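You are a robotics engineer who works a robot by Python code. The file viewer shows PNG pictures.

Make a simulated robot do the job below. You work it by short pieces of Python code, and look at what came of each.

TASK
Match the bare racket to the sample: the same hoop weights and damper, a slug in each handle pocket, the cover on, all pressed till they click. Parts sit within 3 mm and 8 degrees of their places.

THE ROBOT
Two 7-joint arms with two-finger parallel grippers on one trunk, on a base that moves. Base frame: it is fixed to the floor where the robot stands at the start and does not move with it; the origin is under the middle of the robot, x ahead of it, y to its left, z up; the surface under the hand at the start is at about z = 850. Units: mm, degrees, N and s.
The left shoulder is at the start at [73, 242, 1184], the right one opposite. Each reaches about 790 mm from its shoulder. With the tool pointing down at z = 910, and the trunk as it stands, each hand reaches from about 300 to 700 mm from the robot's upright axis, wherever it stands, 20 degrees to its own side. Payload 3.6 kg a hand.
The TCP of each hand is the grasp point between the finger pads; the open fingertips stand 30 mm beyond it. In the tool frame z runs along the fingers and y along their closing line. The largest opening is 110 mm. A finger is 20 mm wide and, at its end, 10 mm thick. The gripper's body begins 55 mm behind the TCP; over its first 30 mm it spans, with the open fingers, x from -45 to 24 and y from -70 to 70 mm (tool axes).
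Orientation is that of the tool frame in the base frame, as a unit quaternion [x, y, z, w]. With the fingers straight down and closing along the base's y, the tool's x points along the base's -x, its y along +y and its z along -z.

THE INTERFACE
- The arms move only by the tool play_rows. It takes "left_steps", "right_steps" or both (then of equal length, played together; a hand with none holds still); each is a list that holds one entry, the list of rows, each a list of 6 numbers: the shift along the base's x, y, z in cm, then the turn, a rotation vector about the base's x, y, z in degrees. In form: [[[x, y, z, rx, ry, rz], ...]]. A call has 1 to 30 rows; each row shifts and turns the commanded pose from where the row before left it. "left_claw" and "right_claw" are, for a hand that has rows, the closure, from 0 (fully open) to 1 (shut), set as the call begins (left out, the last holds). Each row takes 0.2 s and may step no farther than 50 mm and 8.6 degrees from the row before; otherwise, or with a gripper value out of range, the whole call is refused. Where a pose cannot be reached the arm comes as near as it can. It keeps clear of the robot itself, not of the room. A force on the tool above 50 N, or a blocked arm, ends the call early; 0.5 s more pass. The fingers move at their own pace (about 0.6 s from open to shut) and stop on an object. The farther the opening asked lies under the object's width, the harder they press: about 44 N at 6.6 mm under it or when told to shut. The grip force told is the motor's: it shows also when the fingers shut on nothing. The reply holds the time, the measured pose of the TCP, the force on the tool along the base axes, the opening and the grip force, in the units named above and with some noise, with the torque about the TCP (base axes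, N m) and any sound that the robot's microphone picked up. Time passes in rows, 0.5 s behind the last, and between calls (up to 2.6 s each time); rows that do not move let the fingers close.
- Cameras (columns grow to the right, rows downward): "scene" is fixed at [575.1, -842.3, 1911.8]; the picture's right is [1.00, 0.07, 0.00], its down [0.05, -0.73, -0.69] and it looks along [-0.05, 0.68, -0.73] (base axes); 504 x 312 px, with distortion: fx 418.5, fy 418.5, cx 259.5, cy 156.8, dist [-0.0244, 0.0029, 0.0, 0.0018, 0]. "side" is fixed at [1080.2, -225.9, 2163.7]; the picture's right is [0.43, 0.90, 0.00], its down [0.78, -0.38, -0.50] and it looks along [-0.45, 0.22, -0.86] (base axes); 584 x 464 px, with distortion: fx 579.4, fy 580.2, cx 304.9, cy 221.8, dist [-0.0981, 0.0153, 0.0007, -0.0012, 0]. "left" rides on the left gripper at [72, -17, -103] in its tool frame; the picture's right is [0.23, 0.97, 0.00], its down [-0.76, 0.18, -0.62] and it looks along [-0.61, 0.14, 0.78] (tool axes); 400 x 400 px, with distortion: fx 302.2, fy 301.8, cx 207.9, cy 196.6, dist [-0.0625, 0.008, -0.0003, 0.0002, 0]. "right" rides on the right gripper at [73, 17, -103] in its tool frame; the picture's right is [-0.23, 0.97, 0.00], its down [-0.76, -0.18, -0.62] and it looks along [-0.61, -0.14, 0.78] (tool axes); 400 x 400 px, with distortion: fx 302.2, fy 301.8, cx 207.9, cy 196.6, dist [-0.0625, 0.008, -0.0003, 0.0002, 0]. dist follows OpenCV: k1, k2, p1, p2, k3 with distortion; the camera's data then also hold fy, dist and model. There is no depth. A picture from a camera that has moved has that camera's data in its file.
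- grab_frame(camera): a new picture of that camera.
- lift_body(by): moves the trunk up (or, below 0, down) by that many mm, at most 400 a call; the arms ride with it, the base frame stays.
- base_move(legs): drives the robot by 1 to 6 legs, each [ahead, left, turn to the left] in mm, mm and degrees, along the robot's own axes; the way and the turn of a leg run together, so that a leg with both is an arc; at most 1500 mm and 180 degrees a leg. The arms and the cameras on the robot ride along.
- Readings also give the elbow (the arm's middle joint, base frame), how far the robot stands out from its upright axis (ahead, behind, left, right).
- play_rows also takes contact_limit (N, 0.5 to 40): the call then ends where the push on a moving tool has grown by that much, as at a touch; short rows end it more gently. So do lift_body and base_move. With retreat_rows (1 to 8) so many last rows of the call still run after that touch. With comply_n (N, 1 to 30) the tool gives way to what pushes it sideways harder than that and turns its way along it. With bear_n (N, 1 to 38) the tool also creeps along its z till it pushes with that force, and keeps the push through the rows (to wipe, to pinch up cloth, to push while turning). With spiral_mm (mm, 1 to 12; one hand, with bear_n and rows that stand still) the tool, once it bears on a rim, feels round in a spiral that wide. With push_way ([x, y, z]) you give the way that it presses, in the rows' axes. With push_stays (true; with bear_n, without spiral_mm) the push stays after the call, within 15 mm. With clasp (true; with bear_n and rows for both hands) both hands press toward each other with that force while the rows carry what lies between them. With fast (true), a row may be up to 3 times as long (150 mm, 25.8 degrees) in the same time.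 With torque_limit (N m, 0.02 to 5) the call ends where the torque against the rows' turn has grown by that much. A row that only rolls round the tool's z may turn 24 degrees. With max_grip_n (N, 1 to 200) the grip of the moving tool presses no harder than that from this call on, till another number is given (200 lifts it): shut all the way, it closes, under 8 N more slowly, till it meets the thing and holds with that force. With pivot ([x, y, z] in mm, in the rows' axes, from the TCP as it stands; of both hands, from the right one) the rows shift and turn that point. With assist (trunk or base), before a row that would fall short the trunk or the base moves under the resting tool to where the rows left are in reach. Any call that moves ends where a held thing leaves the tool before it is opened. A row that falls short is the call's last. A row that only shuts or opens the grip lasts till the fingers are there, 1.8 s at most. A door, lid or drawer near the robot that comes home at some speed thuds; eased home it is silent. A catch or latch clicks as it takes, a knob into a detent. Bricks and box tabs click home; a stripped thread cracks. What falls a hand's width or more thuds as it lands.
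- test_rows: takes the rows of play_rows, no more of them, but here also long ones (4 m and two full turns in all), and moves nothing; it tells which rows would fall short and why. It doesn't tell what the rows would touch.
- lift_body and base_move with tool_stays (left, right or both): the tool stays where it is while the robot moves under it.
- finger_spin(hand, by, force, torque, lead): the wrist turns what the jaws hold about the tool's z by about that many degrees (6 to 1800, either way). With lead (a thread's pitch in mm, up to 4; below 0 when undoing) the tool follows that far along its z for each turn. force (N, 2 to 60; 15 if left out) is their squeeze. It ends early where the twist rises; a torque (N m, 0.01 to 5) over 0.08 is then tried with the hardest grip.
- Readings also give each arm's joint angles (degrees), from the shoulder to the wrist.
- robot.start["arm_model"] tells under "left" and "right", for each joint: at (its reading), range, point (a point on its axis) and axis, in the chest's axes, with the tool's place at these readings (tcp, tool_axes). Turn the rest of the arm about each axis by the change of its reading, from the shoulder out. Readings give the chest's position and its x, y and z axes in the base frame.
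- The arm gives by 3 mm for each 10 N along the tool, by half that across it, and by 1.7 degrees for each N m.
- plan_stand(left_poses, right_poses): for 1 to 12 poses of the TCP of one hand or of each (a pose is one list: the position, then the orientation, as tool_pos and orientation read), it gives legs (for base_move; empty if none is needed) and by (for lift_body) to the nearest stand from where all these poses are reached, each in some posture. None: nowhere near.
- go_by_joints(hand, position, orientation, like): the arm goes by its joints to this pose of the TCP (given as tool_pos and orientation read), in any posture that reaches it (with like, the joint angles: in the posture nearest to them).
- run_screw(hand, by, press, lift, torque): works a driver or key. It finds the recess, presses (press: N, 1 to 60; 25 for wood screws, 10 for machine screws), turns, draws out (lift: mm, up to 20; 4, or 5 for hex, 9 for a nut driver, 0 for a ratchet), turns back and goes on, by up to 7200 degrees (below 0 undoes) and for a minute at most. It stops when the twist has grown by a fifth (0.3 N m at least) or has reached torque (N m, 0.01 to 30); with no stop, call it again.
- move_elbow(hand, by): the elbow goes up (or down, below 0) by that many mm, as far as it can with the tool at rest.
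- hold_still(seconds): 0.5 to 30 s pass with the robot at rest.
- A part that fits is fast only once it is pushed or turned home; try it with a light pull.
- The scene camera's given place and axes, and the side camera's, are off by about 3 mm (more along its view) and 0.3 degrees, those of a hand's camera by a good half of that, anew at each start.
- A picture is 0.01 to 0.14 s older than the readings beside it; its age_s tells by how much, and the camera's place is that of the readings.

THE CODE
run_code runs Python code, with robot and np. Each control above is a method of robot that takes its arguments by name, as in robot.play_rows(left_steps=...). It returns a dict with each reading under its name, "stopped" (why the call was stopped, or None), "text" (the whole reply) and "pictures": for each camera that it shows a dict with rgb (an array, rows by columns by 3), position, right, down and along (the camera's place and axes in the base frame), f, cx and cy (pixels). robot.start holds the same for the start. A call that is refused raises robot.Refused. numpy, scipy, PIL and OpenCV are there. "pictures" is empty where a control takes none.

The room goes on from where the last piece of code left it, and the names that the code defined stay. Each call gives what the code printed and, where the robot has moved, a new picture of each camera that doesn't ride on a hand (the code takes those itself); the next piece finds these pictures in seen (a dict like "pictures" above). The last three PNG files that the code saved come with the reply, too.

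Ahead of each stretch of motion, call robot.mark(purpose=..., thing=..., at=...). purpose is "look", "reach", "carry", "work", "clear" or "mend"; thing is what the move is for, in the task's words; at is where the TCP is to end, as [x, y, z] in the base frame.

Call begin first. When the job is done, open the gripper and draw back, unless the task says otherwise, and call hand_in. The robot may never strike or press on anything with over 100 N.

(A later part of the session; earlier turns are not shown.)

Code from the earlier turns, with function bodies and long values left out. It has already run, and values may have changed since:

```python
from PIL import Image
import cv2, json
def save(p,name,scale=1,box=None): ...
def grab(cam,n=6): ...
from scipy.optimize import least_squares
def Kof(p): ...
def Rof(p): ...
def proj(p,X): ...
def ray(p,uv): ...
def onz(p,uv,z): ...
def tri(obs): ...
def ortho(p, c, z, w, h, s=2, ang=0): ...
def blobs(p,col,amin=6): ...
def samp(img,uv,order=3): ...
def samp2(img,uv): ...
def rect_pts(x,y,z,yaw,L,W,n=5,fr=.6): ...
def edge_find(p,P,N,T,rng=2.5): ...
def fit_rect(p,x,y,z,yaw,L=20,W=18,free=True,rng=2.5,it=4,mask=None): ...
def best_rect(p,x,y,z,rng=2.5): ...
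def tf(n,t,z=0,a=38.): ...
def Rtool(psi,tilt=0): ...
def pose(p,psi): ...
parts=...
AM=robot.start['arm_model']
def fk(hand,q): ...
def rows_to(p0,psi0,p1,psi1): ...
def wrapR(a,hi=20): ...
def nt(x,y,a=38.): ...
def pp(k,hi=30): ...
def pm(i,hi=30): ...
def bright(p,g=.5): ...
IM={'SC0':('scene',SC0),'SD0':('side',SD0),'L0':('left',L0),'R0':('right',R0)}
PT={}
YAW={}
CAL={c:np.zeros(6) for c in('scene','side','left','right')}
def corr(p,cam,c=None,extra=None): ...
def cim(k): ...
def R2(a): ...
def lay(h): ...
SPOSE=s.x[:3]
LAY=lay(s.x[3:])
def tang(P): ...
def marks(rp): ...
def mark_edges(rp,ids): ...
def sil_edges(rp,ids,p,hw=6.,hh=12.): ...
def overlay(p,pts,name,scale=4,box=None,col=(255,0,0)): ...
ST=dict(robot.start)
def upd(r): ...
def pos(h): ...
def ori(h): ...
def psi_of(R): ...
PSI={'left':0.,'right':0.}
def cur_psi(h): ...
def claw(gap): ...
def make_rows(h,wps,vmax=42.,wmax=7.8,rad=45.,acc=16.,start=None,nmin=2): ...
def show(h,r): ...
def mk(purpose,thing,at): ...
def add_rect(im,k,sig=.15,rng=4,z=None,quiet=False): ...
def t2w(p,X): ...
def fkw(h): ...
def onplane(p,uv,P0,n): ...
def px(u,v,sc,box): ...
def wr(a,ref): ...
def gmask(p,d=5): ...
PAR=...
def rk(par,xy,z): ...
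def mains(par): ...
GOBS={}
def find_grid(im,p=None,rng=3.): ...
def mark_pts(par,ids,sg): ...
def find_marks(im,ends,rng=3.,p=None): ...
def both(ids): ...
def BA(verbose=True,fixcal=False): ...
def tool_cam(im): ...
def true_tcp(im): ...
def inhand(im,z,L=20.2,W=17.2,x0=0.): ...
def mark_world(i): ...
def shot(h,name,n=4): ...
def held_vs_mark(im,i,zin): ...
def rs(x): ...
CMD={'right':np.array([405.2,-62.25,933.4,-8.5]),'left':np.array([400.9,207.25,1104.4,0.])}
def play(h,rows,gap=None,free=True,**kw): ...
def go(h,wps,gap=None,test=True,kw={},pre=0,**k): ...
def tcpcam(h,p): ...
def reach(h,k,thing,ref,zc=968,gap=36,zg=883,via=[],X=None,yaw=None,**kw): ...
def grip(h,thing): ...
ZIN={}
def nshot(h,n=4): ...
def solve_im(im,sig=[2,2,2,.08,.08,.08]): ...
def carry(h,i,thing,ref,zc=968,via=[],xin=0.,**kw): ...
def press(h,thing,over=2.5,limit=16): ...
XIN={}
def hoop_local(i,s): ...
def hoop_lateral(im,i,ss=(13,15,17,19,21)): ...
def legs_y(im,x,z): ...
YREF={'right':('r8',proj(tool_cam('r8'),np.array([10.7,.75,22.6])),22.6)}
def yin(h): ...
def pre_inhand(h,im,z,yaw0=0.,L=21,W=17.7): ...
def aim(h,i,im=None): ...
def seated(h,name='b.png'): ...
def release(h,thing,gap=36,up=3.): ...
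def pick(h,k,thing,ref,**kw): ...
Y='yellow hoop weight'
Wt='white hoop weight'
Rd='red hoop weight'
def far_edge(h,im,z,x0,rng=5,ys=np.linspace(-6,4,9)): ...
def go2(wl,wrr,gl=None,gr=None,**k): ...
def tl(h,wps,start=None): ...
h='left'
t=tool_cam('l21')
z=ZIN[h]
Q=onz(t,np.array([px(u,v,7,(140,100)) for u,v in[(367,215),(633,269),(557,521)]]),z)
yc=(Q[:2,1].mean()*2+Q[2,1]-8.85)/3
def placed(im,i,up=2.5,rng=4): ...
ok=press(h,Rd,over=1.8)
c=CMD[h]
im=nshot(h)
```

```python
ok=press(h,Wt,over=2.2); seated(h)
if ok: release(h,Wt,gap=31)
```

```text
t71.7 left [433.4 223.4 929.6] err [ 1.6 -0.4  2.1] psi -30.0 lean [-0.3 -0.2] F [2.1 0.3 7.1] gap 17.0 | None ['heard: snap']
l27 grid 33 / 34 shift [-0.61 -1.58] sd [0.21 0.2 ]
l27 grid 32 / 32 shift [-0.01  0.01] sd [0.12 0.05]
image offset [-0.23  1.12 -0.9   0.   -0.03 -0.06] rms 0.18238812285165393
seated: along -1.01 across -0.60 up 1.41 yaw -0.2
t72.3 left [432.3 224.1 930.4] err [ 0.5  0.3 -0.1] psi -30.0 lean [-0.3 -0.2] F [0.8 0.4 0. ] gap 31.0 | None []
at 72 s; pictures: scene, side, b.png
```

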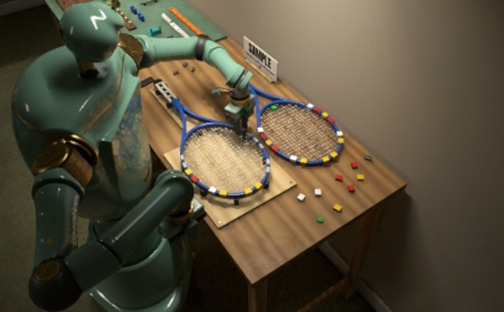

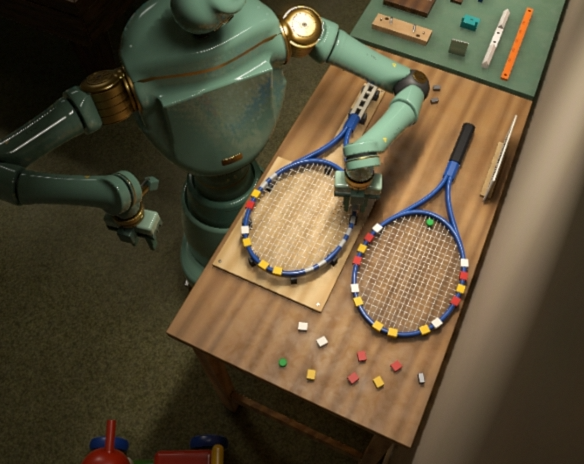

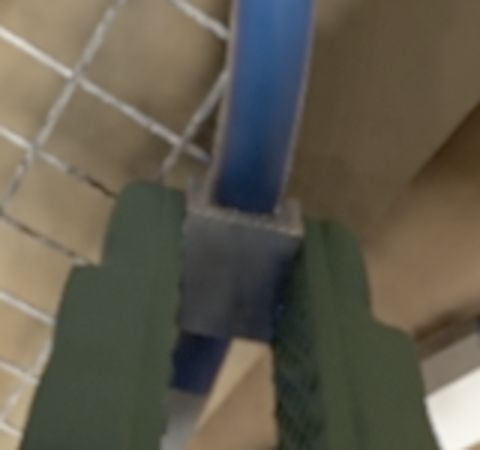

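```python
mk('clear',Wt,[430,340,1020]); c=CMD[h]
go(h,[[c[0],c[1],985,c[3]],[430,340,1020,12]],rad=50)
im=nshot(h,10); print(im); save(bright(IM[im][1],.8),'a.png',2.5)
SD2=grab('side',12); SD2['h']='side'; IM['SD2']=('side',SD2)
```

```text
t74.4 left [ 430.6  340.1 1018.9] err [ 0.6  0.1 -1.1] psi 12.1 lean [-0.3 -0. ] F [-0.7 -0.4 -0.1] gap 31.0 | None []
l28
at 74 s; pictures: scene, side, a.png
```

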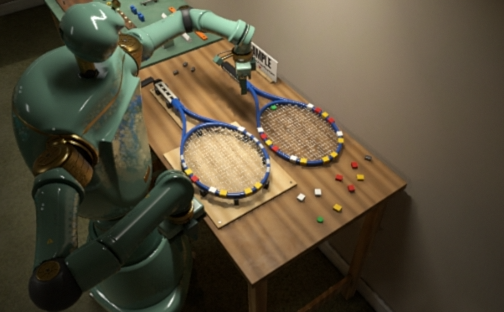

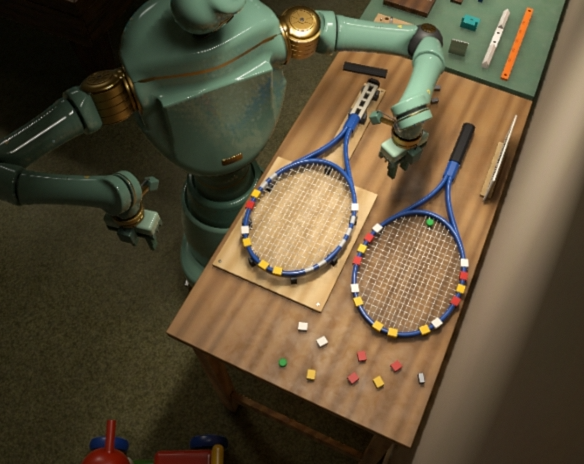

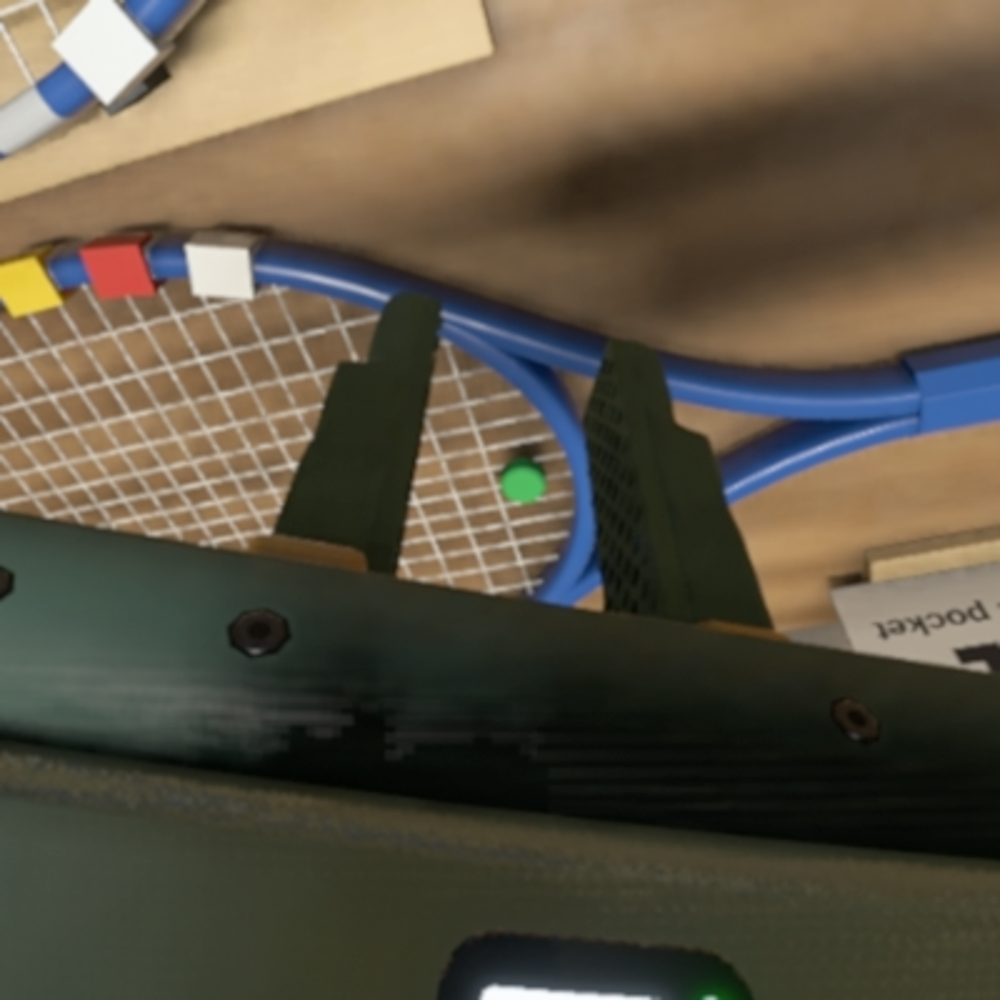

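```python
placed('l28',13)
for k in('s0','s1','s2'): add_rect('l28',k,.25)
for k in('r8','r11','r14','r17','l22','l26'): IM[k][1]['sig']=[.8,.8,.8,.1,.1,.15]
for k in('r9','r12','r15','r18','l23','l27'): GOBS.pop(k,None)
CAL0={k:v.copy() for k,v in CAL.items()}
sd=BA(); print(yin('right'),yin('left'))
def fit_circ(p,x,y,z,r,rng=3,n=24):
    v=np.array([x,y,r],float); a=np.linspace(0,2*np.pi,n,endpoint=False); N=np.c_[np.cos(a),np.sin(a),0*a]; T=np.c_[-N[:,1],N[:,0],0*a]
    for it in range(4):
        E,nn,st=edge_find(p,np.r_[v[:2],z]+N*v[2],N,T,rng if it<2 else 2)
        s=least_squares(lambda w:((proj(p,np.r_[w[:2],z]+N*w[2])-E)*nn).sum(1),v,loss='soft_l1',f_scale=.2); v=s.x
    return v,np.sqrt(np.mean(s.fun**2))
ob=[]
for k,uv in(('l28',(208.5,192)),('SD2',(429.3,221.7)),('SC2',(273.4,107))):
    p=cim(k); X=onz(p,uv,872); v,e=fit_circ(p,X[0],X[1],872,9,3 if k=='l28' else 1.6); print(k,v,e); ob.append((p,proj(p,np.r_[v[:2],872])))
X,e=tri(ob); print(X,e)
SP=np.array([PT['s%d'%i][:2] for i in range(14)])
s=least_squares(lambda x:(LAY@R2(x[2]).T+x[:2]-SP).ravel(),SPOSE); SPOSE=s.x; print(SPOSE,np.abs(s.fun).max()); DL=(X[:2]-SPOSE[:2])@R2(SPOSE[2]); print('damper on sample',DL, 'z over weights top',X[2]-PAR['zs'])
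save(bright(IM['l28'][1],.7),'a.png',12,(175,160,245,230))
c=SPOSE[:2]+R2(SPOSE[2])@[0,120]
Image.fromarray(np.concatenate([ortho(cim('l28'),c,862,110,110,7,SPOSE[2]),ortho(cim('SD2'),c,862,110,110,7,SPOSE[2])],1)).save('b.png')
c=PAR['RP'][:2]+R2(PAR['RP'][2])@[0,120]
Image.fromarray(np.concatenate([ortho(cim('SD2'),c,894.4,110,110,7,PAR['RP'][2]),ortho(cim('SC2'),c,894.4,110,110,7,PAR['RP'][2])],1)).save('c.png')
```

```text
l28 mark 13 along -0.30 across 0.74 yaw 0.3 L 21.44 W 18.10 rms 0.25
l28 s0 [498.26 258.59 -69.71  21.43  18.19] 0.09 was [497.97 259.98] -70.3
l28 s1 [513.2  225.45 -60.94  21.4   18.04] 0.4 was [512.59 227.16] -58.7
l28 s2 [533.18 194.88 -53.24  21.57  18.41] 0.56 was [532.67 196.48] -50.8
scene [-0.75  2.5  -2.49 -0.16  0.16  0.03] [2.07 2.16 1.95 0.09 0.09 0.09]
side [-0.37  0.47  0.17 -0.01 -0.01 -0.05] [2.2  1.98 1.75 0.08 0.09 0.06]
left [ 1.66  1.11  1.14  0.01  0.1  -0.14] [0.57 0.88 1.04 0.08 0.09 0.08]
right [-1.96 -0.98 -1.95  0.12 -0.1  -0.02] [0.39 0.82 0.99 0.06 0.07 0.07]
{'RP': (array([387.58,  96.06,  39.15]), array([0.36, 0.35, 0.07])), 'zstr': (array([894.82]), array([1.28])), 'zb': (array([905.69]), array([1.3])), 'hw': (array([6.]), array([1.])), 'ml': (array([10.72]), array([0.06])), 'zt': (array([861.1]), array([1.32])), 'zs': (array([876.76]), array([1.34]))}
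{'L0': 0.24, 'R0': 0.57, 'SC0': 0.5, 'SD0': 0.53, 'SD1': 0.03, 'l19': 0.01, 'l22': 0.33, 'l26': 0.33, 'l28': 0.21, 'r1': 0.2, 'r11': 0.27, 'r14': 0.25, 'r17': 0.19, 'r2': 0.11, 'r4': 0.27, 'r5': 0.42, 'r8': 0.19}
0.472368033413165 1.078589537677754
l28 [541.39 393.39  10.12] 0.7008639426923301
SD2 [539.66 394.23   9.57] 0.685670762070849
SC2 [539.65 394.62  10.06] 0.12119365300719315
[540.1  393.11 873.5 ] [array([ 0.28, -0.08]), array([-0.17,  0.  ]), array([ 0.11, -0.04])]
[633.83 277.97  39.13] 0.5306794313455612
damper on sample [ -0.06 148.47] z over weights top [-3.26]
at 74 s; pictures: a.png, b.png, c.png
```

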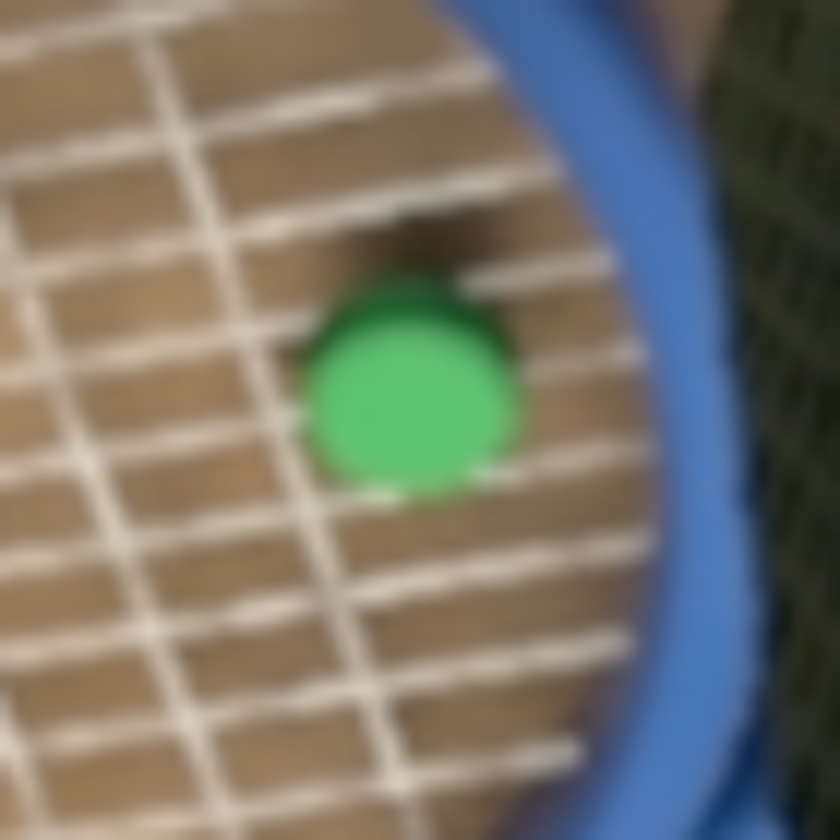

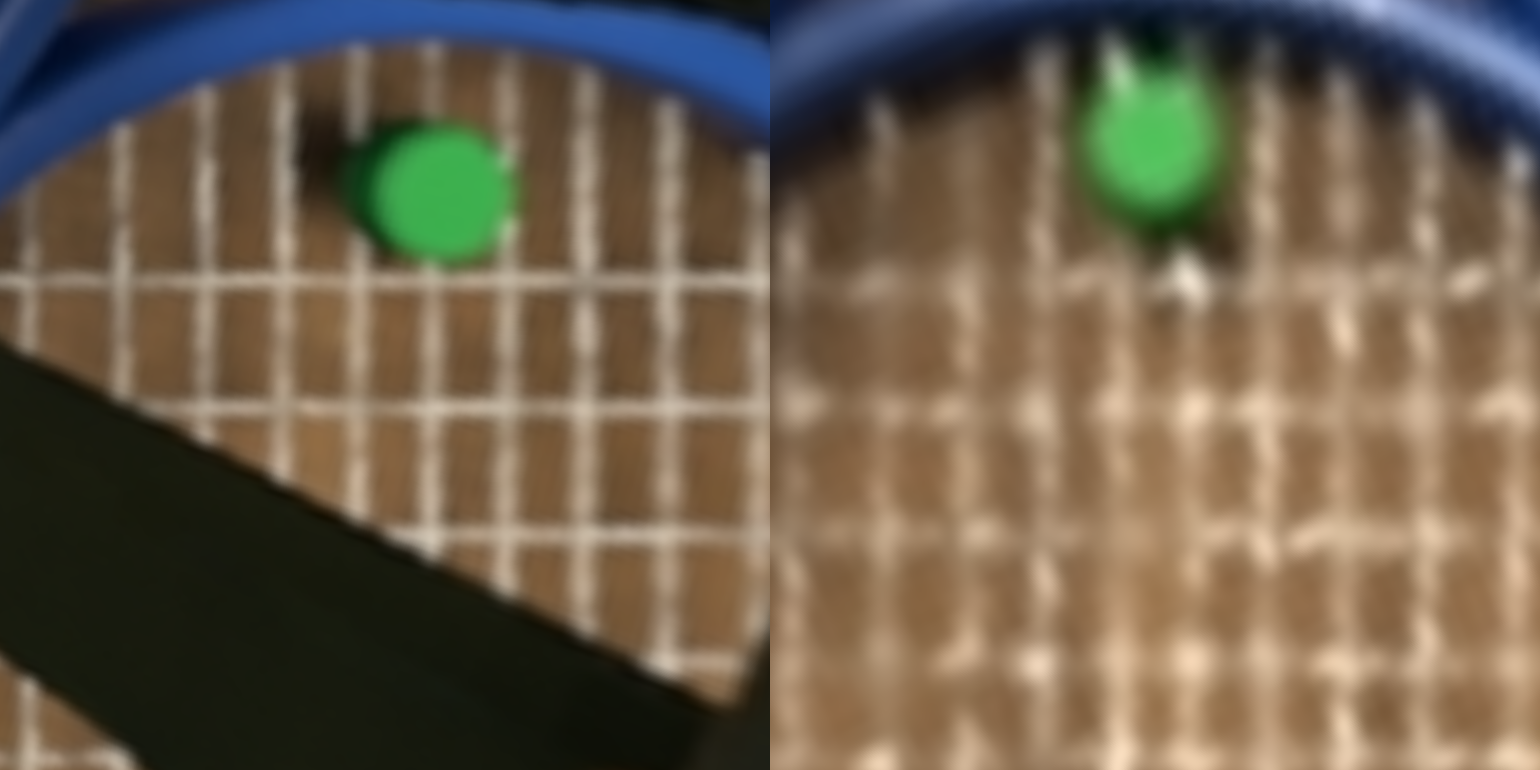

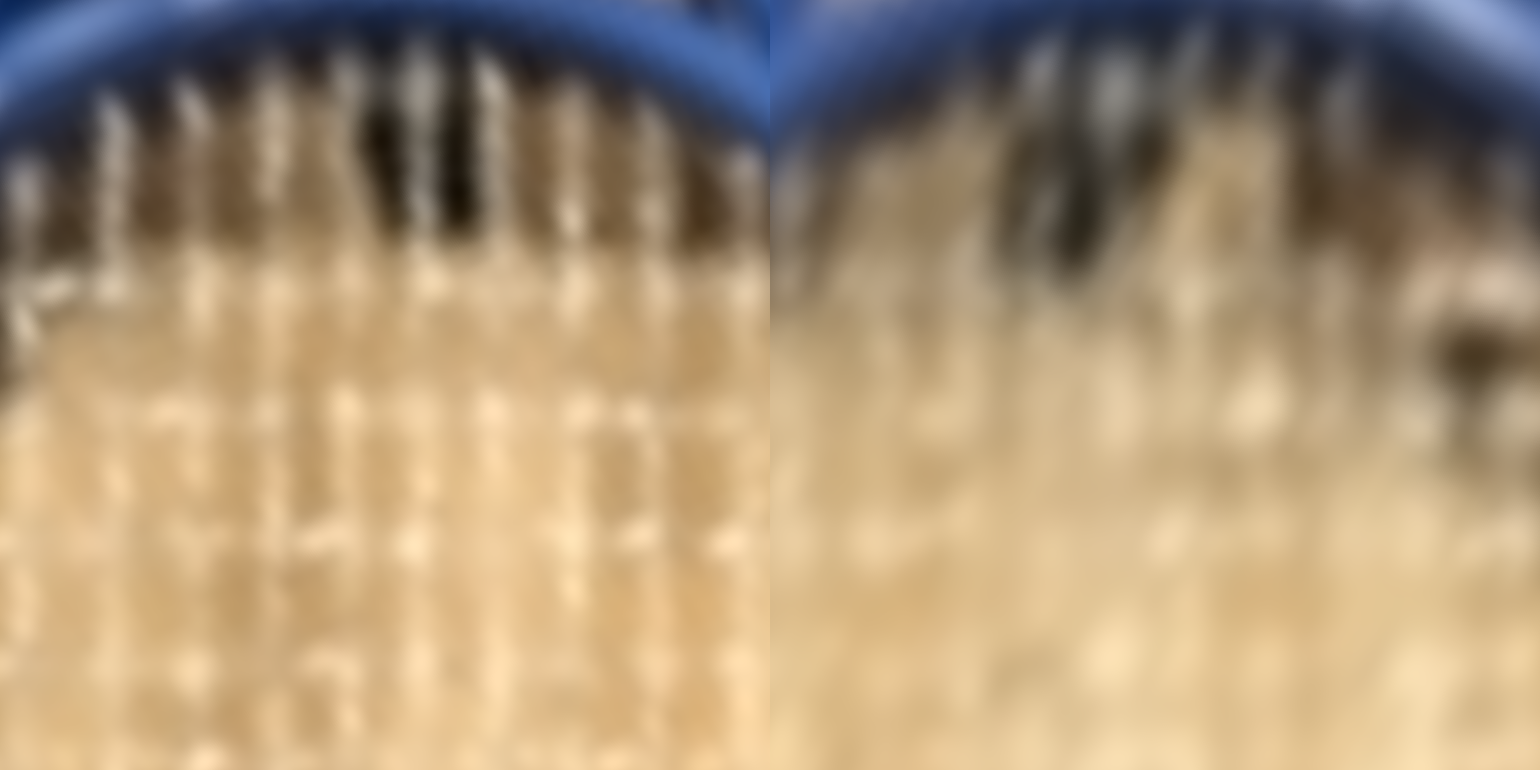

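```python
DL=np.array([0,147.8])
sc=cim('SC2'); sd_=cim('SD2')
a=dict(sc); a['rgb']=bright(sc,.5); b=dict(sd_); b['rgb']=bright(sd_,.5)
def grid_on(im,c,s,w,h):
    for x in range(-600,1101,100):
        u=int((x-c[0]+w/2)*s); cv2.line(im,(u,0),(u,im.shape[0]),(255,255,0) if x==0 else (90,90,160),1)
    for y in range(-1100,701,100):
        v=int((c[1]-y+h/2)*s); cv2.line(im,(0,v),(im.shape[1],v),(255,255,0) if y==0 else (90,90,160),1)
    return im
c=(250,-250)
Image.fromarray(np.concatenate([grid_on(ortho(a,c,100,1300,1300,.65),c,.65,1300,1300),grid_on(ortho(b,c,0,1300,1300,.65),c,.65,1300,1300)],1)).save('a.png')
print(onz(sd_,(234.3,411.4),0),nt(*onz(sd_,(234.3,411.4),0)[:2],39.2))
print(ST['stands out'])
```

```text
[ 553.6  -258.95    0.  ] [ 265.35 -550.56]
[483.0, 270.0, 594.0, 597.0]
at 74 s; pictures: a.png
```

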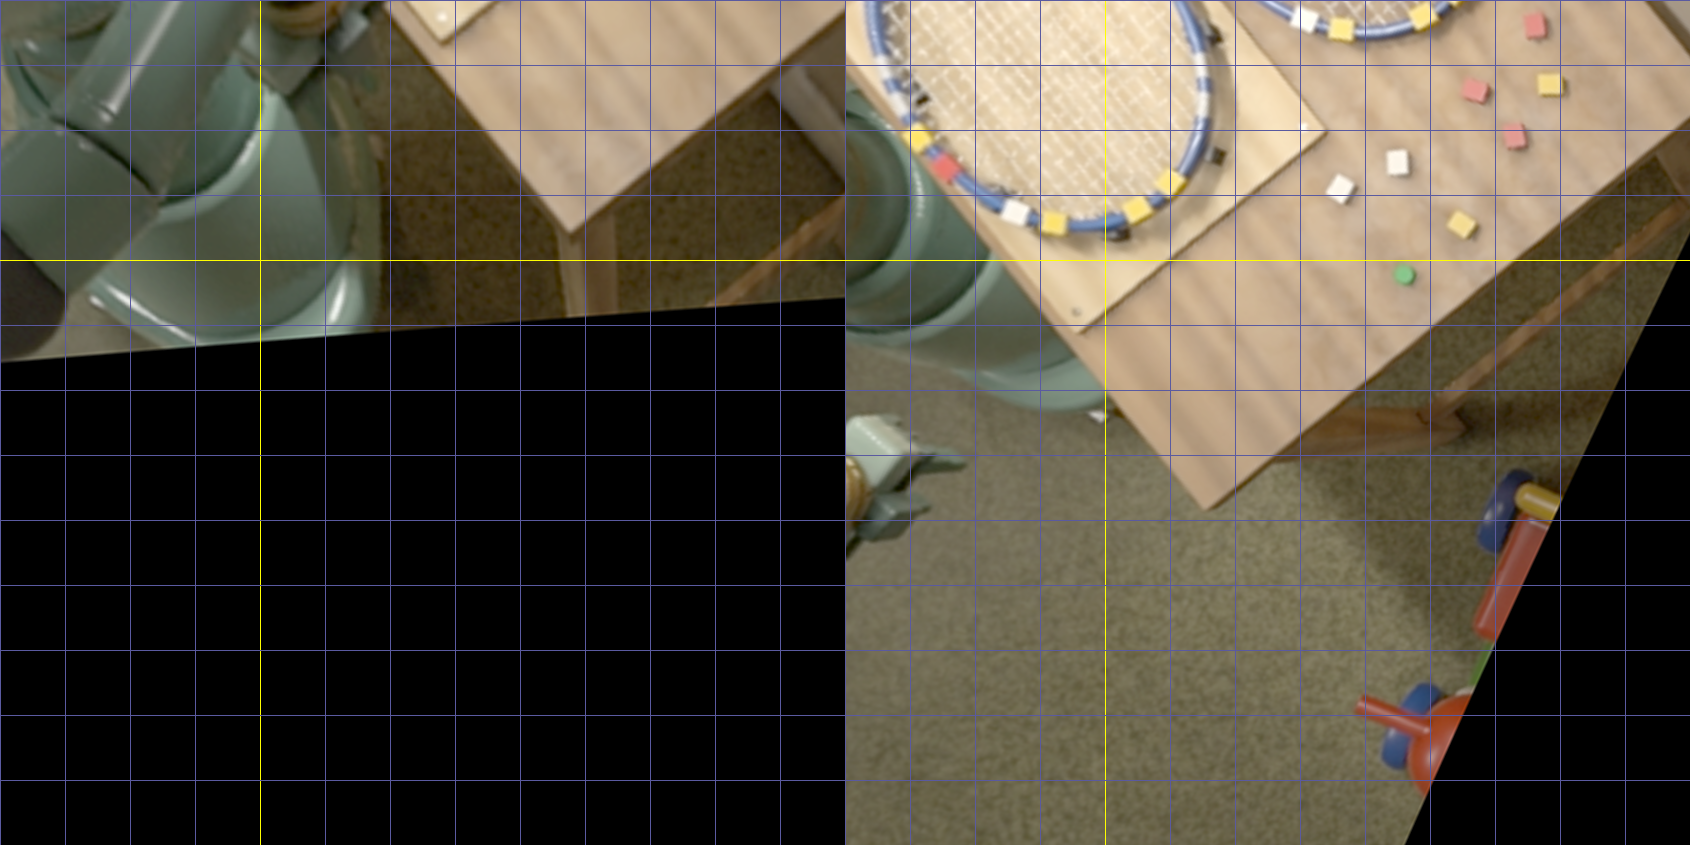

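```python
def rel(B,x,y,ps): v=(np.array([x,y])-B[:2])@R2(B[2]); return v[0]+.8,v[1]+1.8,ps-B[2]
for k in PT:
    if k in parts: YAW[k]=YAW.get(k)
YAW.update(Y5=-34,Y6=1.5,R1=-16,R2=-82,R3=-80,W3=-87)
DW=rk(PAR,DL,0)[0]
def emu(B):
    B=np.array(B,float); out=[]
    T=[(k,*PT[k][:2],YAW[k],883) for k in('W1','W3','Y5','Y6','R1','R2','R3')]+[('G',708,-103,B[2]-80,883),('S4',878,163,-20,883),('D',*DW[:2],-51,925)]+[('m%d'%i,*mark_world(i)[0][:2],mark_world(i)[1],930) for i in(0,1,8,9,10,11,12)]
    for nm,x,y,a,z in T:
        X,Y_,ps=rel(B,x,y,a); ps=wr(ps,-110); t=tl('right',[[400,-300,968,ps],[X,Y_,968,ps],[X,Y_,z,ps]])
        out.append('%s(%d,%d,%d)%s'%(nm,X,Y_,ps,'' if 'every' in t else ' !!'+t[28:110]))
    print(B,nt(*B[:2],39.2)); print('  '+'\n  '.join([o for o in out if '!!' in o])); print('  ',[o for o in out if '!!' not in o])
for B in[(205,-205,80),(200,-215,72)]: emu(B)
```

```text
[ 205. -205.   80.] [  29.3  -288.43]
  m8(303,-283,-173) !! row 2 (row 2: joint 4 at its end (1 is at the shoulder); short by 6.0 mm and 0.0 
   ['W1(256,-402,-22)', 'W3(289,-450,-167)', 'Y5(242,-519,-114)', 'Y6(385,-577,-78)', 'R1(367,-509,-96)', 'R2(436,-553,-162)', 'R3(332,-552,-160)', 'G(188,-475,-80)', 'S4(480,-597,-100)', 'D(425,-13,-131)', 'm0(286,4,-151)', 'm1(257,-15,-141)', 'm9(337,-275,-160)', 'm10(402,-236,-138)', 'm11(427,-210,-129)', 'm12(448,-180,-119)']
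[ 200. -215.   72.] [  19.1  -293.02]
  
   ['W1(320,-365,-194)', 'W3(360,-407,-159)', 'Y5(324,-482,-106)', 'Y6(472,-520,-70)', 'R1(446,-455,-88)', 'R2(520,-489,-154)', 'R3(417,-503,-152)', 'G(264,-446,-80)', 'S4(569,-526,-92)', 'D(434,43,-123)', 'm0(294,42,-143)', 'm1(268,18,-133)', 'm8(351,-239,-165)', 'm9(384,-227,-152)', 'm10(442,-180,-130)', 'm11(463,-150,-121)', 'm12(480,-118,-111)']
at 74 s; pictures: scene, side
```

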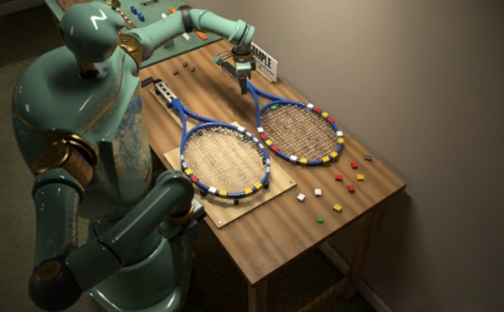

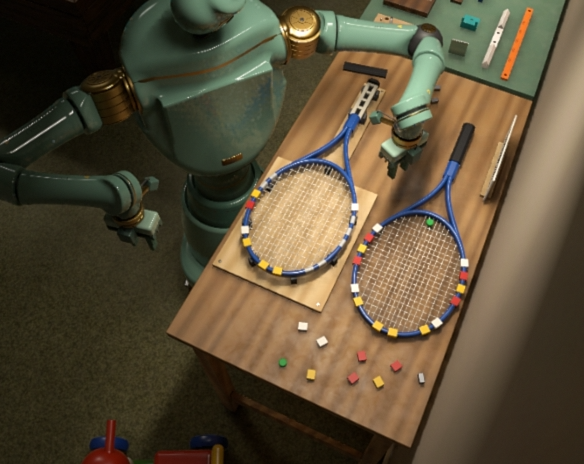

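```python
def drive(B,**kw):
    B0=np.array(ST['robot x, y, heading'],float); th=np.radians(B[2]-B0[2]); d=(np.array(B[:2])-B0[:2])@R2(B0[2])
    M=np.array([[np.sin(th),-(1-np.cos(th))],[1-np.cos(th),np.sin(th)]])/th; v=np.linalg.solve(M,d); print('leg',v,np.degrees(th))
    r=upd(robot.base_move(legs=[[float(v[0]),float(v[1]),float(np.degrees(th))]],**kw)); B1=np.array(r['robot x, y, heading'],float); print(B1,r['stopped'],r['time'])
    for h in CMD:
        q=R2(B1[2]-B0[2])@(CMD[h][:2]-B0[:2])+B1[:2]; CMD[h]=np.r_[q,CMD[h][2],CMD[h][3]+B1[2]-B0[2]]; PSI[h]=CMD[h][3]
        e=pos(h)-CMD[h][:3]; print(h,pos(h),e,cur_psi(h),CMD[h][3],r[h+'_contact_force']); CMD[h][:3]+=.5*e; CMD[h][3]=cur_psi(h)
    print([l for l in r['text'].split('\n') if not l.startswith(('left','right','time'))]); return r
mk('reach',Wt,[*PT['W1'][:2],883]); r=drive([205,-212,76])
```

```text
leg [  31.26 -316.89] 75.9
[ 196.5 -210.    75.1] None 78.2
right [ 567.6   53.4 1009.3] [-0.78  1.88 -0.74] 35.27571746888877 34.99999999999999 [-0.1, -0.1, 0.6]
left [ -20.   293.3 1019.3] [-0.92  1.07 -0.48] 87.00006331472805 87.0 [-0.3, 0.0, 1.1]
['trunk travel left (down, up): [-301.0, 462.0]', 'robot x, y, heading: [196.5, -210.0, 75.1]', 'stands out: [482.0, 284.0, 594.0, 597.0]', 'chest position: [212.7, -159.1, 1187.6]', 'chest axes: [[0.2516, 0.9566, -0.1468], [-0.9671, 0.2544, -0.0001], [0.0372, 0.142, 0.9892]]', 'cut short: leg 1']
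at 78 s; pictures: scene, side
```

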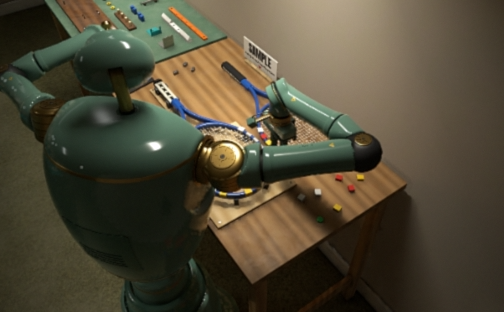

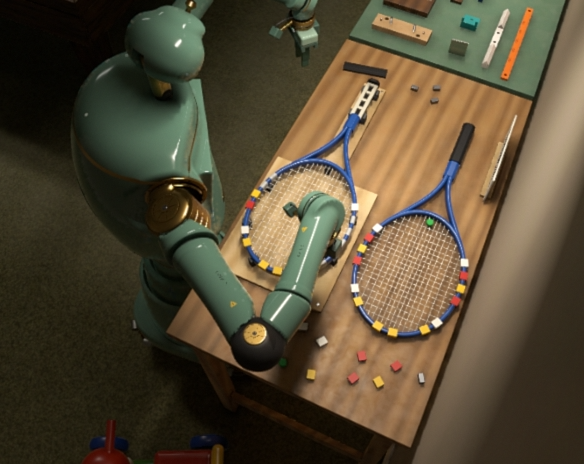

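```python
print(r['text'][-600:])
SD3=grab('side',10); SD3['h']='side'; IM['SD3']=('side',SD3); p=cim('SD3')
for k in('Y5','Y6','R1','R3','W3','s7','s9','s13'):
    X=PT[k]; v,e,E=fit_rect(p,X[0],X[1],X[2],YAW[k],21,18,True,2); print(k,v[:2]-X[:2],round(v[2],1))
d=np.abs(SD3['rgb'].astype(int)-SD2['rgb']).sum(2).clip(0,127).astype(np.uint8)*2; save(np.repeat(d[...,None],3,2),'a.png',1.6)
```

```text
8.9]
right_tool_pos: [567.6, 53.4, 1009.3]
right_orientation: [-0.303, 0.953, 0.001, -0.002]
right_contact_force: [-0.1, -0.1, 0.6]
right_torque: [-0.01, 0.0, -0.01]
right_finger_gap: 35.9
right_grasp_force: 0.2
right_joint angles: [116.7, 72.6, -106.6, 135.8, -118.4, 104.6, -110.7]
right_elbow: [761.7, -161.2, 1216.2]
trunk travel left (down, up): [-301.0, 462.0]
robot x, y, heading: [196.5, -210.0, 75.1]
stands out: [482.0, 284.0, 594.0, 597.0]
chest position: [212.7, -159.1, 1187.6]
chest axes: [[0.2516, 0.9566, -0.1468], [-0.9671, 0.2544, -0.0001], [0.0372, 0.142, 0.9892]]
cut short: leg 1
Y5 [-0.07 -0.13] -34.4
Y6 [-0.03 -0.02] 1.6
R1 [-0.03 -0.01] -17.0
R3 [-0.02  0.07] -79.3
W3 [-0.05 -0.21] -85.9
s7 [0.06 0.  ] 49.7
s9 [0.04 0.02] -81.0
s13 [ 0.04 -0.02] -31.9
at 78 s; pictures: a.png
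```

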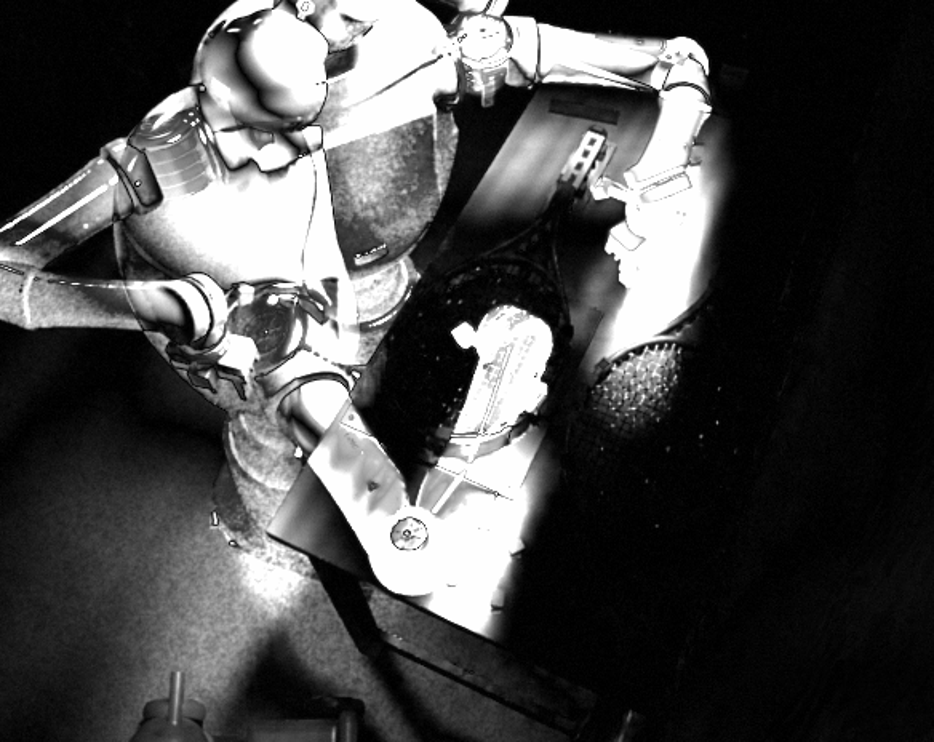

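```python
def shoulder(h):
    A=np.array(ST['chest axes']).T; return (A@np.array(AM[h]['point'][1])+ST['chest position'])[:2]
def detour(h,a,b,psa,psb,z,rmin=285):
    s=shoulder(h); a=np.array(a[:2]); b=np.array(b[:2]); t=np.clip((s-a)@(b-a)/((b-a)@(b-a)),0,1); q=a+t*(b-a); d=np.linalg.norm(q-s)
    if .15<t<.85 and d<rmin-15: return [[*(s+(q-s)/d*(rmin+10)),z,psa+t*(psb-psa)]]
    return []
def plan(h,X,yaw,zend,zc=968,prefer=None,**k):
    c=CMD[h]; cands=sorted([wr(yaw,c[3])+d for d in(0,-180,180)],key=lambda a:abs(a-(c[3] if prefer is None else prefer))); msg=''
    for ps in cands[:2]:
        w=([[c[0],c[1],zc,c[3]]] if c[2]<zc-5 else [])+detour(h,c,X,c[3],ps,zc)+[[X[0],X[1],zc,ps],[X[0],X[1],zend,ps]]
        rows=make_rows(h,w,start=c,**k)
        if len(rows)>30: msg+='too long;'; continue
        t=robot.test_rows(**{h+'_steps':[rows]})['text']
        if 'every row' in t: return rows
        msg+='%d: %s; '%(ps,t[:160])
    raise Exception(msg)
def pick(h,k,thing,prefer=None,gap=36):
    X=PT[k]; rows=plan(h,X,YAW[k],883,prefer=prefer); mk('reach',thing,[X[0],X[1],883]); play(h,rows,gap)
    im=nshot(h); v,e=pre_inhand(h,im,CMD[h][2]-PAR['zt'][0]); save(bright(IM[im][1],.6),'c.png',2,(130,90,290,220))
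    assert abs(v[0])<4 and abs(v[1])<5 and abs(v[2])<10 and v[3]>v[4]+1.5 and e<.6
    r=grip(h,thing); assert 15<r[h+'_finger_gap']<19
    im=nshot(h); x=far_edge(h,im,ZIN[h],XIN[h],2.5,np.linspace(-5,3,5))
    if abs(x-XIN[h])<1.5: XIN[h]=x
def carry(h,i,thing,prefer=None):
    Mw,a=mark_world(i); zs=Mw[2]+2+ZIN[h]; rows=plan(h,Mw,a,zs+18,prefer=prefer,rad=40); mk('carry',thing,[Mw[0],Mw[1],zs]); play(h,rows); return aim(h,i)
h='right'; pick(h,'W1',Wt); carry(h,9,Wt)
```

```text
t80.1 right [647.5 -22.7 884.6] err [-0.3  1.2  1.6] psi 57.6 lean [0.1 0.2] F [ 0.7 -0.3  0. ] gap 35.9 | None []
before grip: x 1.16 y -0.73 yaw -0.5 L 22.20 W 18.34 rms 0.37
t81.3 right [646.3 -22.1 882.6] err [-1.4  1.6 -0.7] psi 57.6 lean [-0.   0.3] F [-0.5 -0.3 -0.6] gap 16.9 | None []
far edge x 0.28418940550486127 [0.28 0.05 0.19 0.3  0.39]
t83.7 right [534.6  81.  947.1] err [-2.   2.1 -0.8] psi 99.2 lean [-0.2  0.1] F [-0.5  0.3 -0.3] gap 16.9 | None []
r31 grid 42 / 43 shift [-1.05  1.49] sd [0.24 0.16]
r31 grid 41 / 42 shift [ 0.02 -0.01] sd [0.24 0.22]
image offset [ 1.5  -0.4  -1.27  0.15  0.08 -0.02] rms 0.48599072410923444
hoop outline offsets [-0.4   1.11] mark end along 0.23
lat 0.95 move [  0.3   -1.73 -16.91] turn 0.1
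at 84 s; pictures: scene, side, c.png, a.png
```

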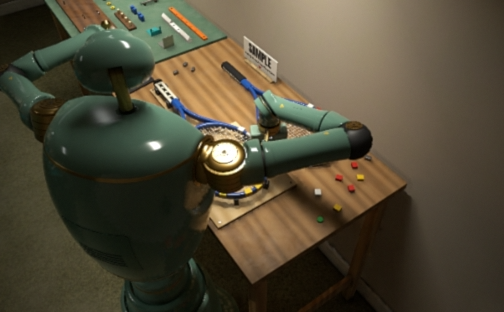

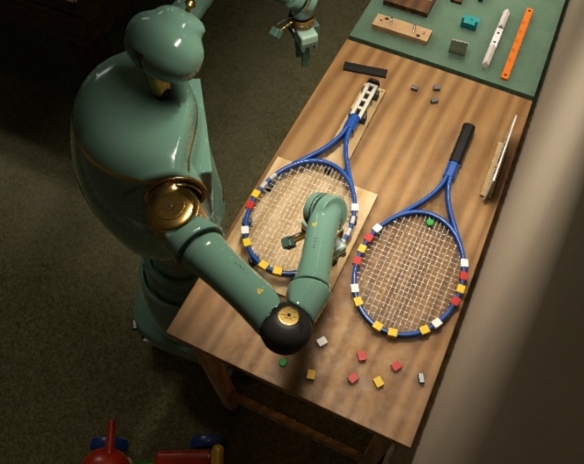

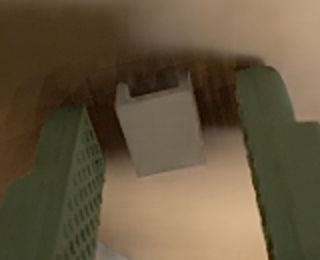

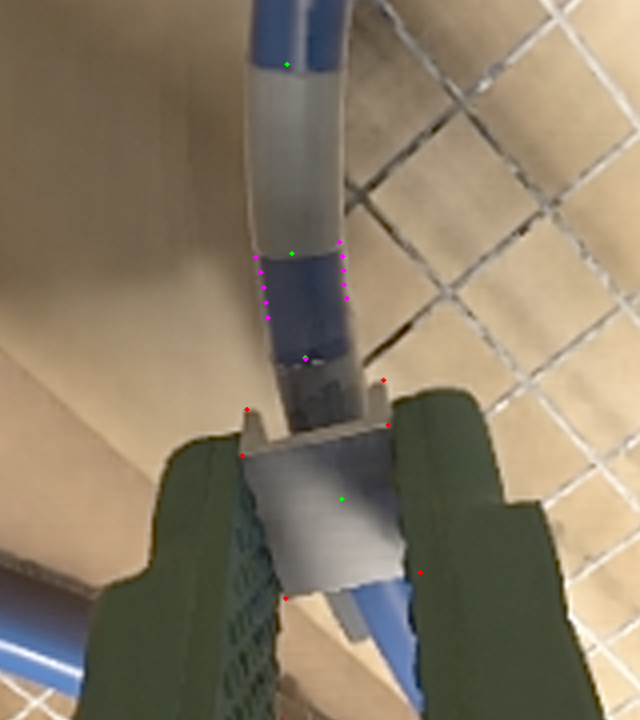

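```python
ok=press(h,Wt,over=2.2); seated(h)
if ok:
    release(h,Wt); pick(h,'W3',Wt); carry(h,0,Wt)
```

```text
t85.2 right [535.9  79.  930.6] err [-0.6  1.4  2. ] psi 99.2 lean [-0.1  0.1] F [ 0.8 -2.   5.5] gap 16.9 | None ['heard: snap']
r32 grid 30 / 31 shift [-0.83 -0.19] sd [0.26 0.21]
r32 grid 29 / 31 shift [0.02 0.  ] sd [0.12 0.1 ]
image offset [ 0.53  0.6  -0.35  0.08  0.04  0.  ] rms 0.21721804998704758
seated: along 0.99 across 0.25 up 2.72 yaw -0.1
t85.8 right [534.9  79.5 932.2] err [-1.6  1.9  0.6] psi 99.3 lean [-0.3  0.2] F [ 0.1 -1.1  0.1] gap 36.0 | None []
Traceback (most recent call last):
  File "code59", line 4, in <module>
    release(h,Wt); pick(h,'W3',Wt); carry(h,0,Wt)
                   ~~~~^^^^^^^^^^^
  File "code58", line 19, in pick
    X=PT[k]; rows=plan(h,X,YAW[k],883,prefer=prefer); mk('reach',thing,[X[0],X[1],883]); play(h,rows,gap)
                  ~~~~^^^^^^^^^^^^^^^^^^^^^^^^^^^^^^
  File "code58", line 17, in plan
    raise Exception(msg)
Exception: 92: right hand would fall short: row 4, 5, 6 (row 4: joint 3, 7 at its end (1 is at the shoulder); short by 14.0 mm and 0.0 degrees; another posture of the arm reac; 273: right hand would fall short: row 4, 5, 6, 7, 8, 9, 10, 11, 12, 13, 14, 15, 16, 17, 18, 19, 20, 21, 22, 23, 24 (row 4: joint 3, 7 at its end (1 is at the shoulde;
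at 86 s; pictures: scene, side, b.png
```

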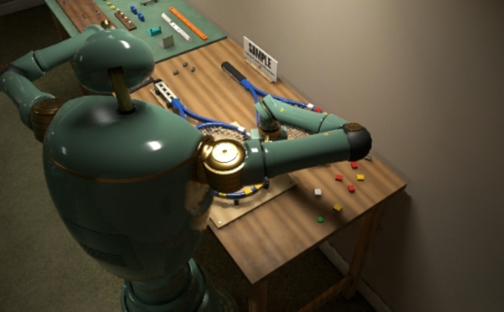

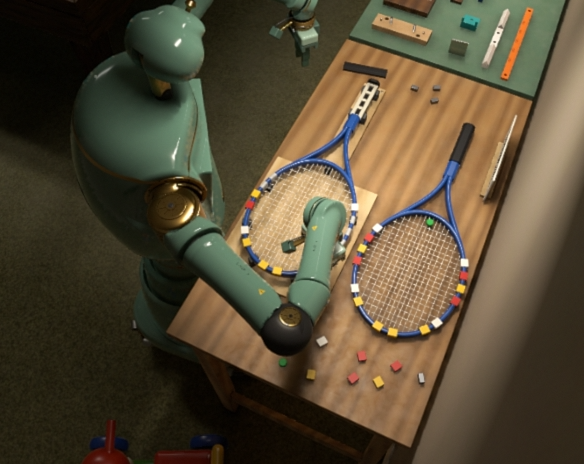

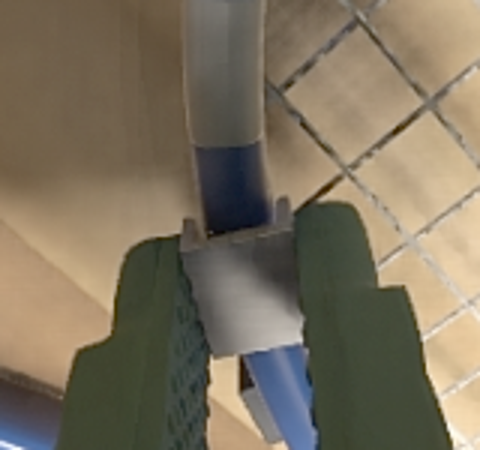

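```python
print(ST['right_joint angles'],ST['right_elbow'])
pick(h,'Y6',Y,prefer=0); print(ST['right_joint angles'],ST['right_elbow']); carry(h,11,Y,prefer=-50)
```

```text
[102.7, 62.3, -109.0, 131.3, -125.9, 92.5, -162.2] [748.9, -105.3, 1187.6]
t89.6 right [842.2  73.7 882.5] err [-0.   0.9 -0.5] psi 1.4 lean [0.2 0.3] F [ 0.2 -0.3 -0.3] gap 36.0 | None []
before grip: x 1.40 y -2.65 yaw -0.5 L 20.96 W 17.80 rms 0.09
t90.2 right [840.5  75.2 883.2] err [-1.7  2.2  0.3] psi 1.4 lean [0.2 0.3] F [-0.1 -1.   0.9] gap 17.0 | None []
far edge x 0.7136719358987449 [0.71 0.76 0.62 0.64 0.74]
[96.2, 77.5, -108.4, 81.9, -110.7, 82.1, -125.7] [762.7, -187.3, 1174.6]
t93.2 right [487.7 179.3 946.4] err [-0.7  1.2 -1.1] psi -49.5 lean [ 0.5 -0.2] F [-0.2 -0.1  0.3] gap 17.0 | None []
r35 grid 77 / 78 shift [-0.93 -0.02] sd [0.14 0.16]
r35 grid 75 / 76 shift [-0.01  0.  ] sd [0.13 0.08]
image offset [ 0.39  0.84  0.31  0.01 -0.06  0.09] rms 0.16639158113448868
hoop outline offsets [-0.3  -0.57] mark end along -0.39
lat -0.43 move [  1.2   -3.33 -17.8 ] turn -0.1
at 93 s; pictures: scene, side, c.png, a.png
```

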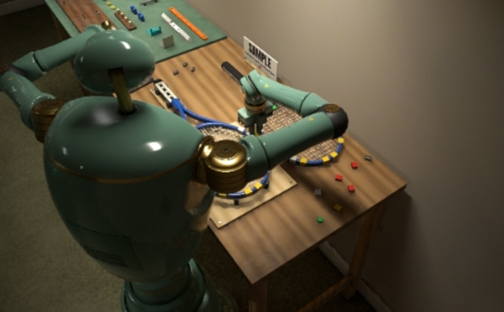

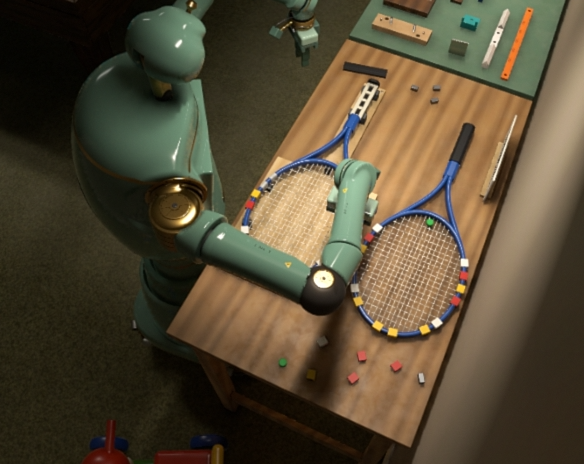

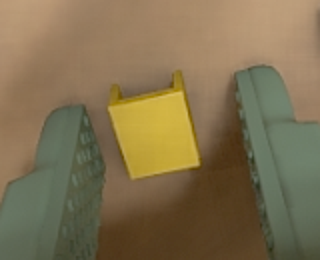

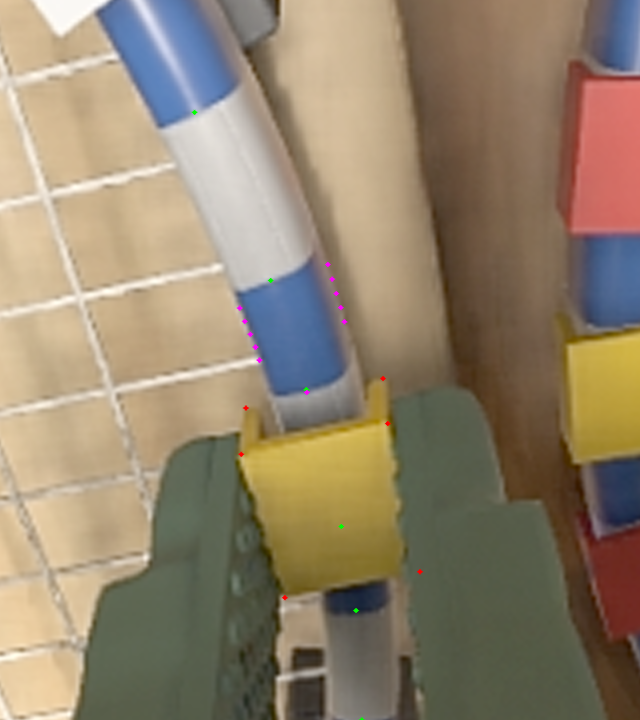

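```python
def carry(h,i,thing,prefer=None):
    Mw,a=mark_world(i); zs=Mw[2]+2+ZIN[h]; ps=wr(a,CMD[h][3] if prefer is None else prefer); X=Mw-Rtool(ps).apply([XIN[h],yin(h),0])
    rows=plan(h,X,a,zs+18,prefer=ps,rad=40); mk('carry',thing,[X[0],X[1],zs]); play(h,rows); return aim(h,i)
CMD[h][:2]+=[-.6,1.3]
ok=press(h,Y,over=2.2); seated(h)
if ok:
    release(h,Y); pick(h,'Y5',Y,prefer=-35); carry(h,8,Y,prefer=-93)
```

```text
t94.7 right [488.6 177.2 930.1] err [-0.3  0.9  2.8] psi -49.5 lean [ 0.6 -0.1] F [ 1.4 -0.6  9.5] gap 17.0 | None ['heard: snap']
r36 grid 57 / 59 shift [-0.8   0.37] sd [0.09 0.31]
r36 grid 57 / 59 shift [-0.01 -0.02] sd [0.05 0.06]
image offset [ 0.4   0.96  0.79  0.   -0.09  0.17] rms 0.0835525852048971
seated: along 0.10 across -0.56 up 3.42 yaw 0.1
t95.2 right [490.1 175.9 928.8] err [ 1.2 -0.4 -1.5] psi -49.5 lean [ 0.5 -0.2] F [ 0.9 -0.2  0.2] gap 36.1 | None []
t98.3 right [760.6 -56.4 882.8] err [ 0.5  0.7 -0.2] psi -33.7 lean [0.3 0. ] F [-0.5 -0.3  0. ] gap 36.1 | None []
before grip: x 0.79 y -0.15 yaw 0.5 L 20.82 W 18.10 rms 0.25
t98.8 right [759.6 -56.3 884.1] err [-0.6  0.6  1.1] psi -33.7 lean [0.3 0. ] F [-0.9  0.6  0.8] gap 17.0 | None []
far edge x 1.4061113208410916 [1.39 1.48 1.65 1.41 1.36]
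t101.7 right [537.3  42.  947.5] err [-0.6 -0.6 -0. ] psi -93.2 lean [-0.  -0.5] F [-0.5  0.  -0.2] gap 17.0 | None []
r39 grid 66 / 66 shift [-2.03 -1.15] sd [0.09 0.08]
r39 grid 66 / 66 shift [-0.03  0.01] sd [0.08 0.05]
image offset [ 0.79  2.11  0.36  0.08 -0.04  0.05] rms 0.09193528904118649
hoop outline offsets [ 0.02 -0.34] mark end along -0.25
lat -0.16 move [ -0.84  -1.57 -17.34] turn -0.0
at 102 s; pictures: scene, side, b.png, c.png, a.png
```

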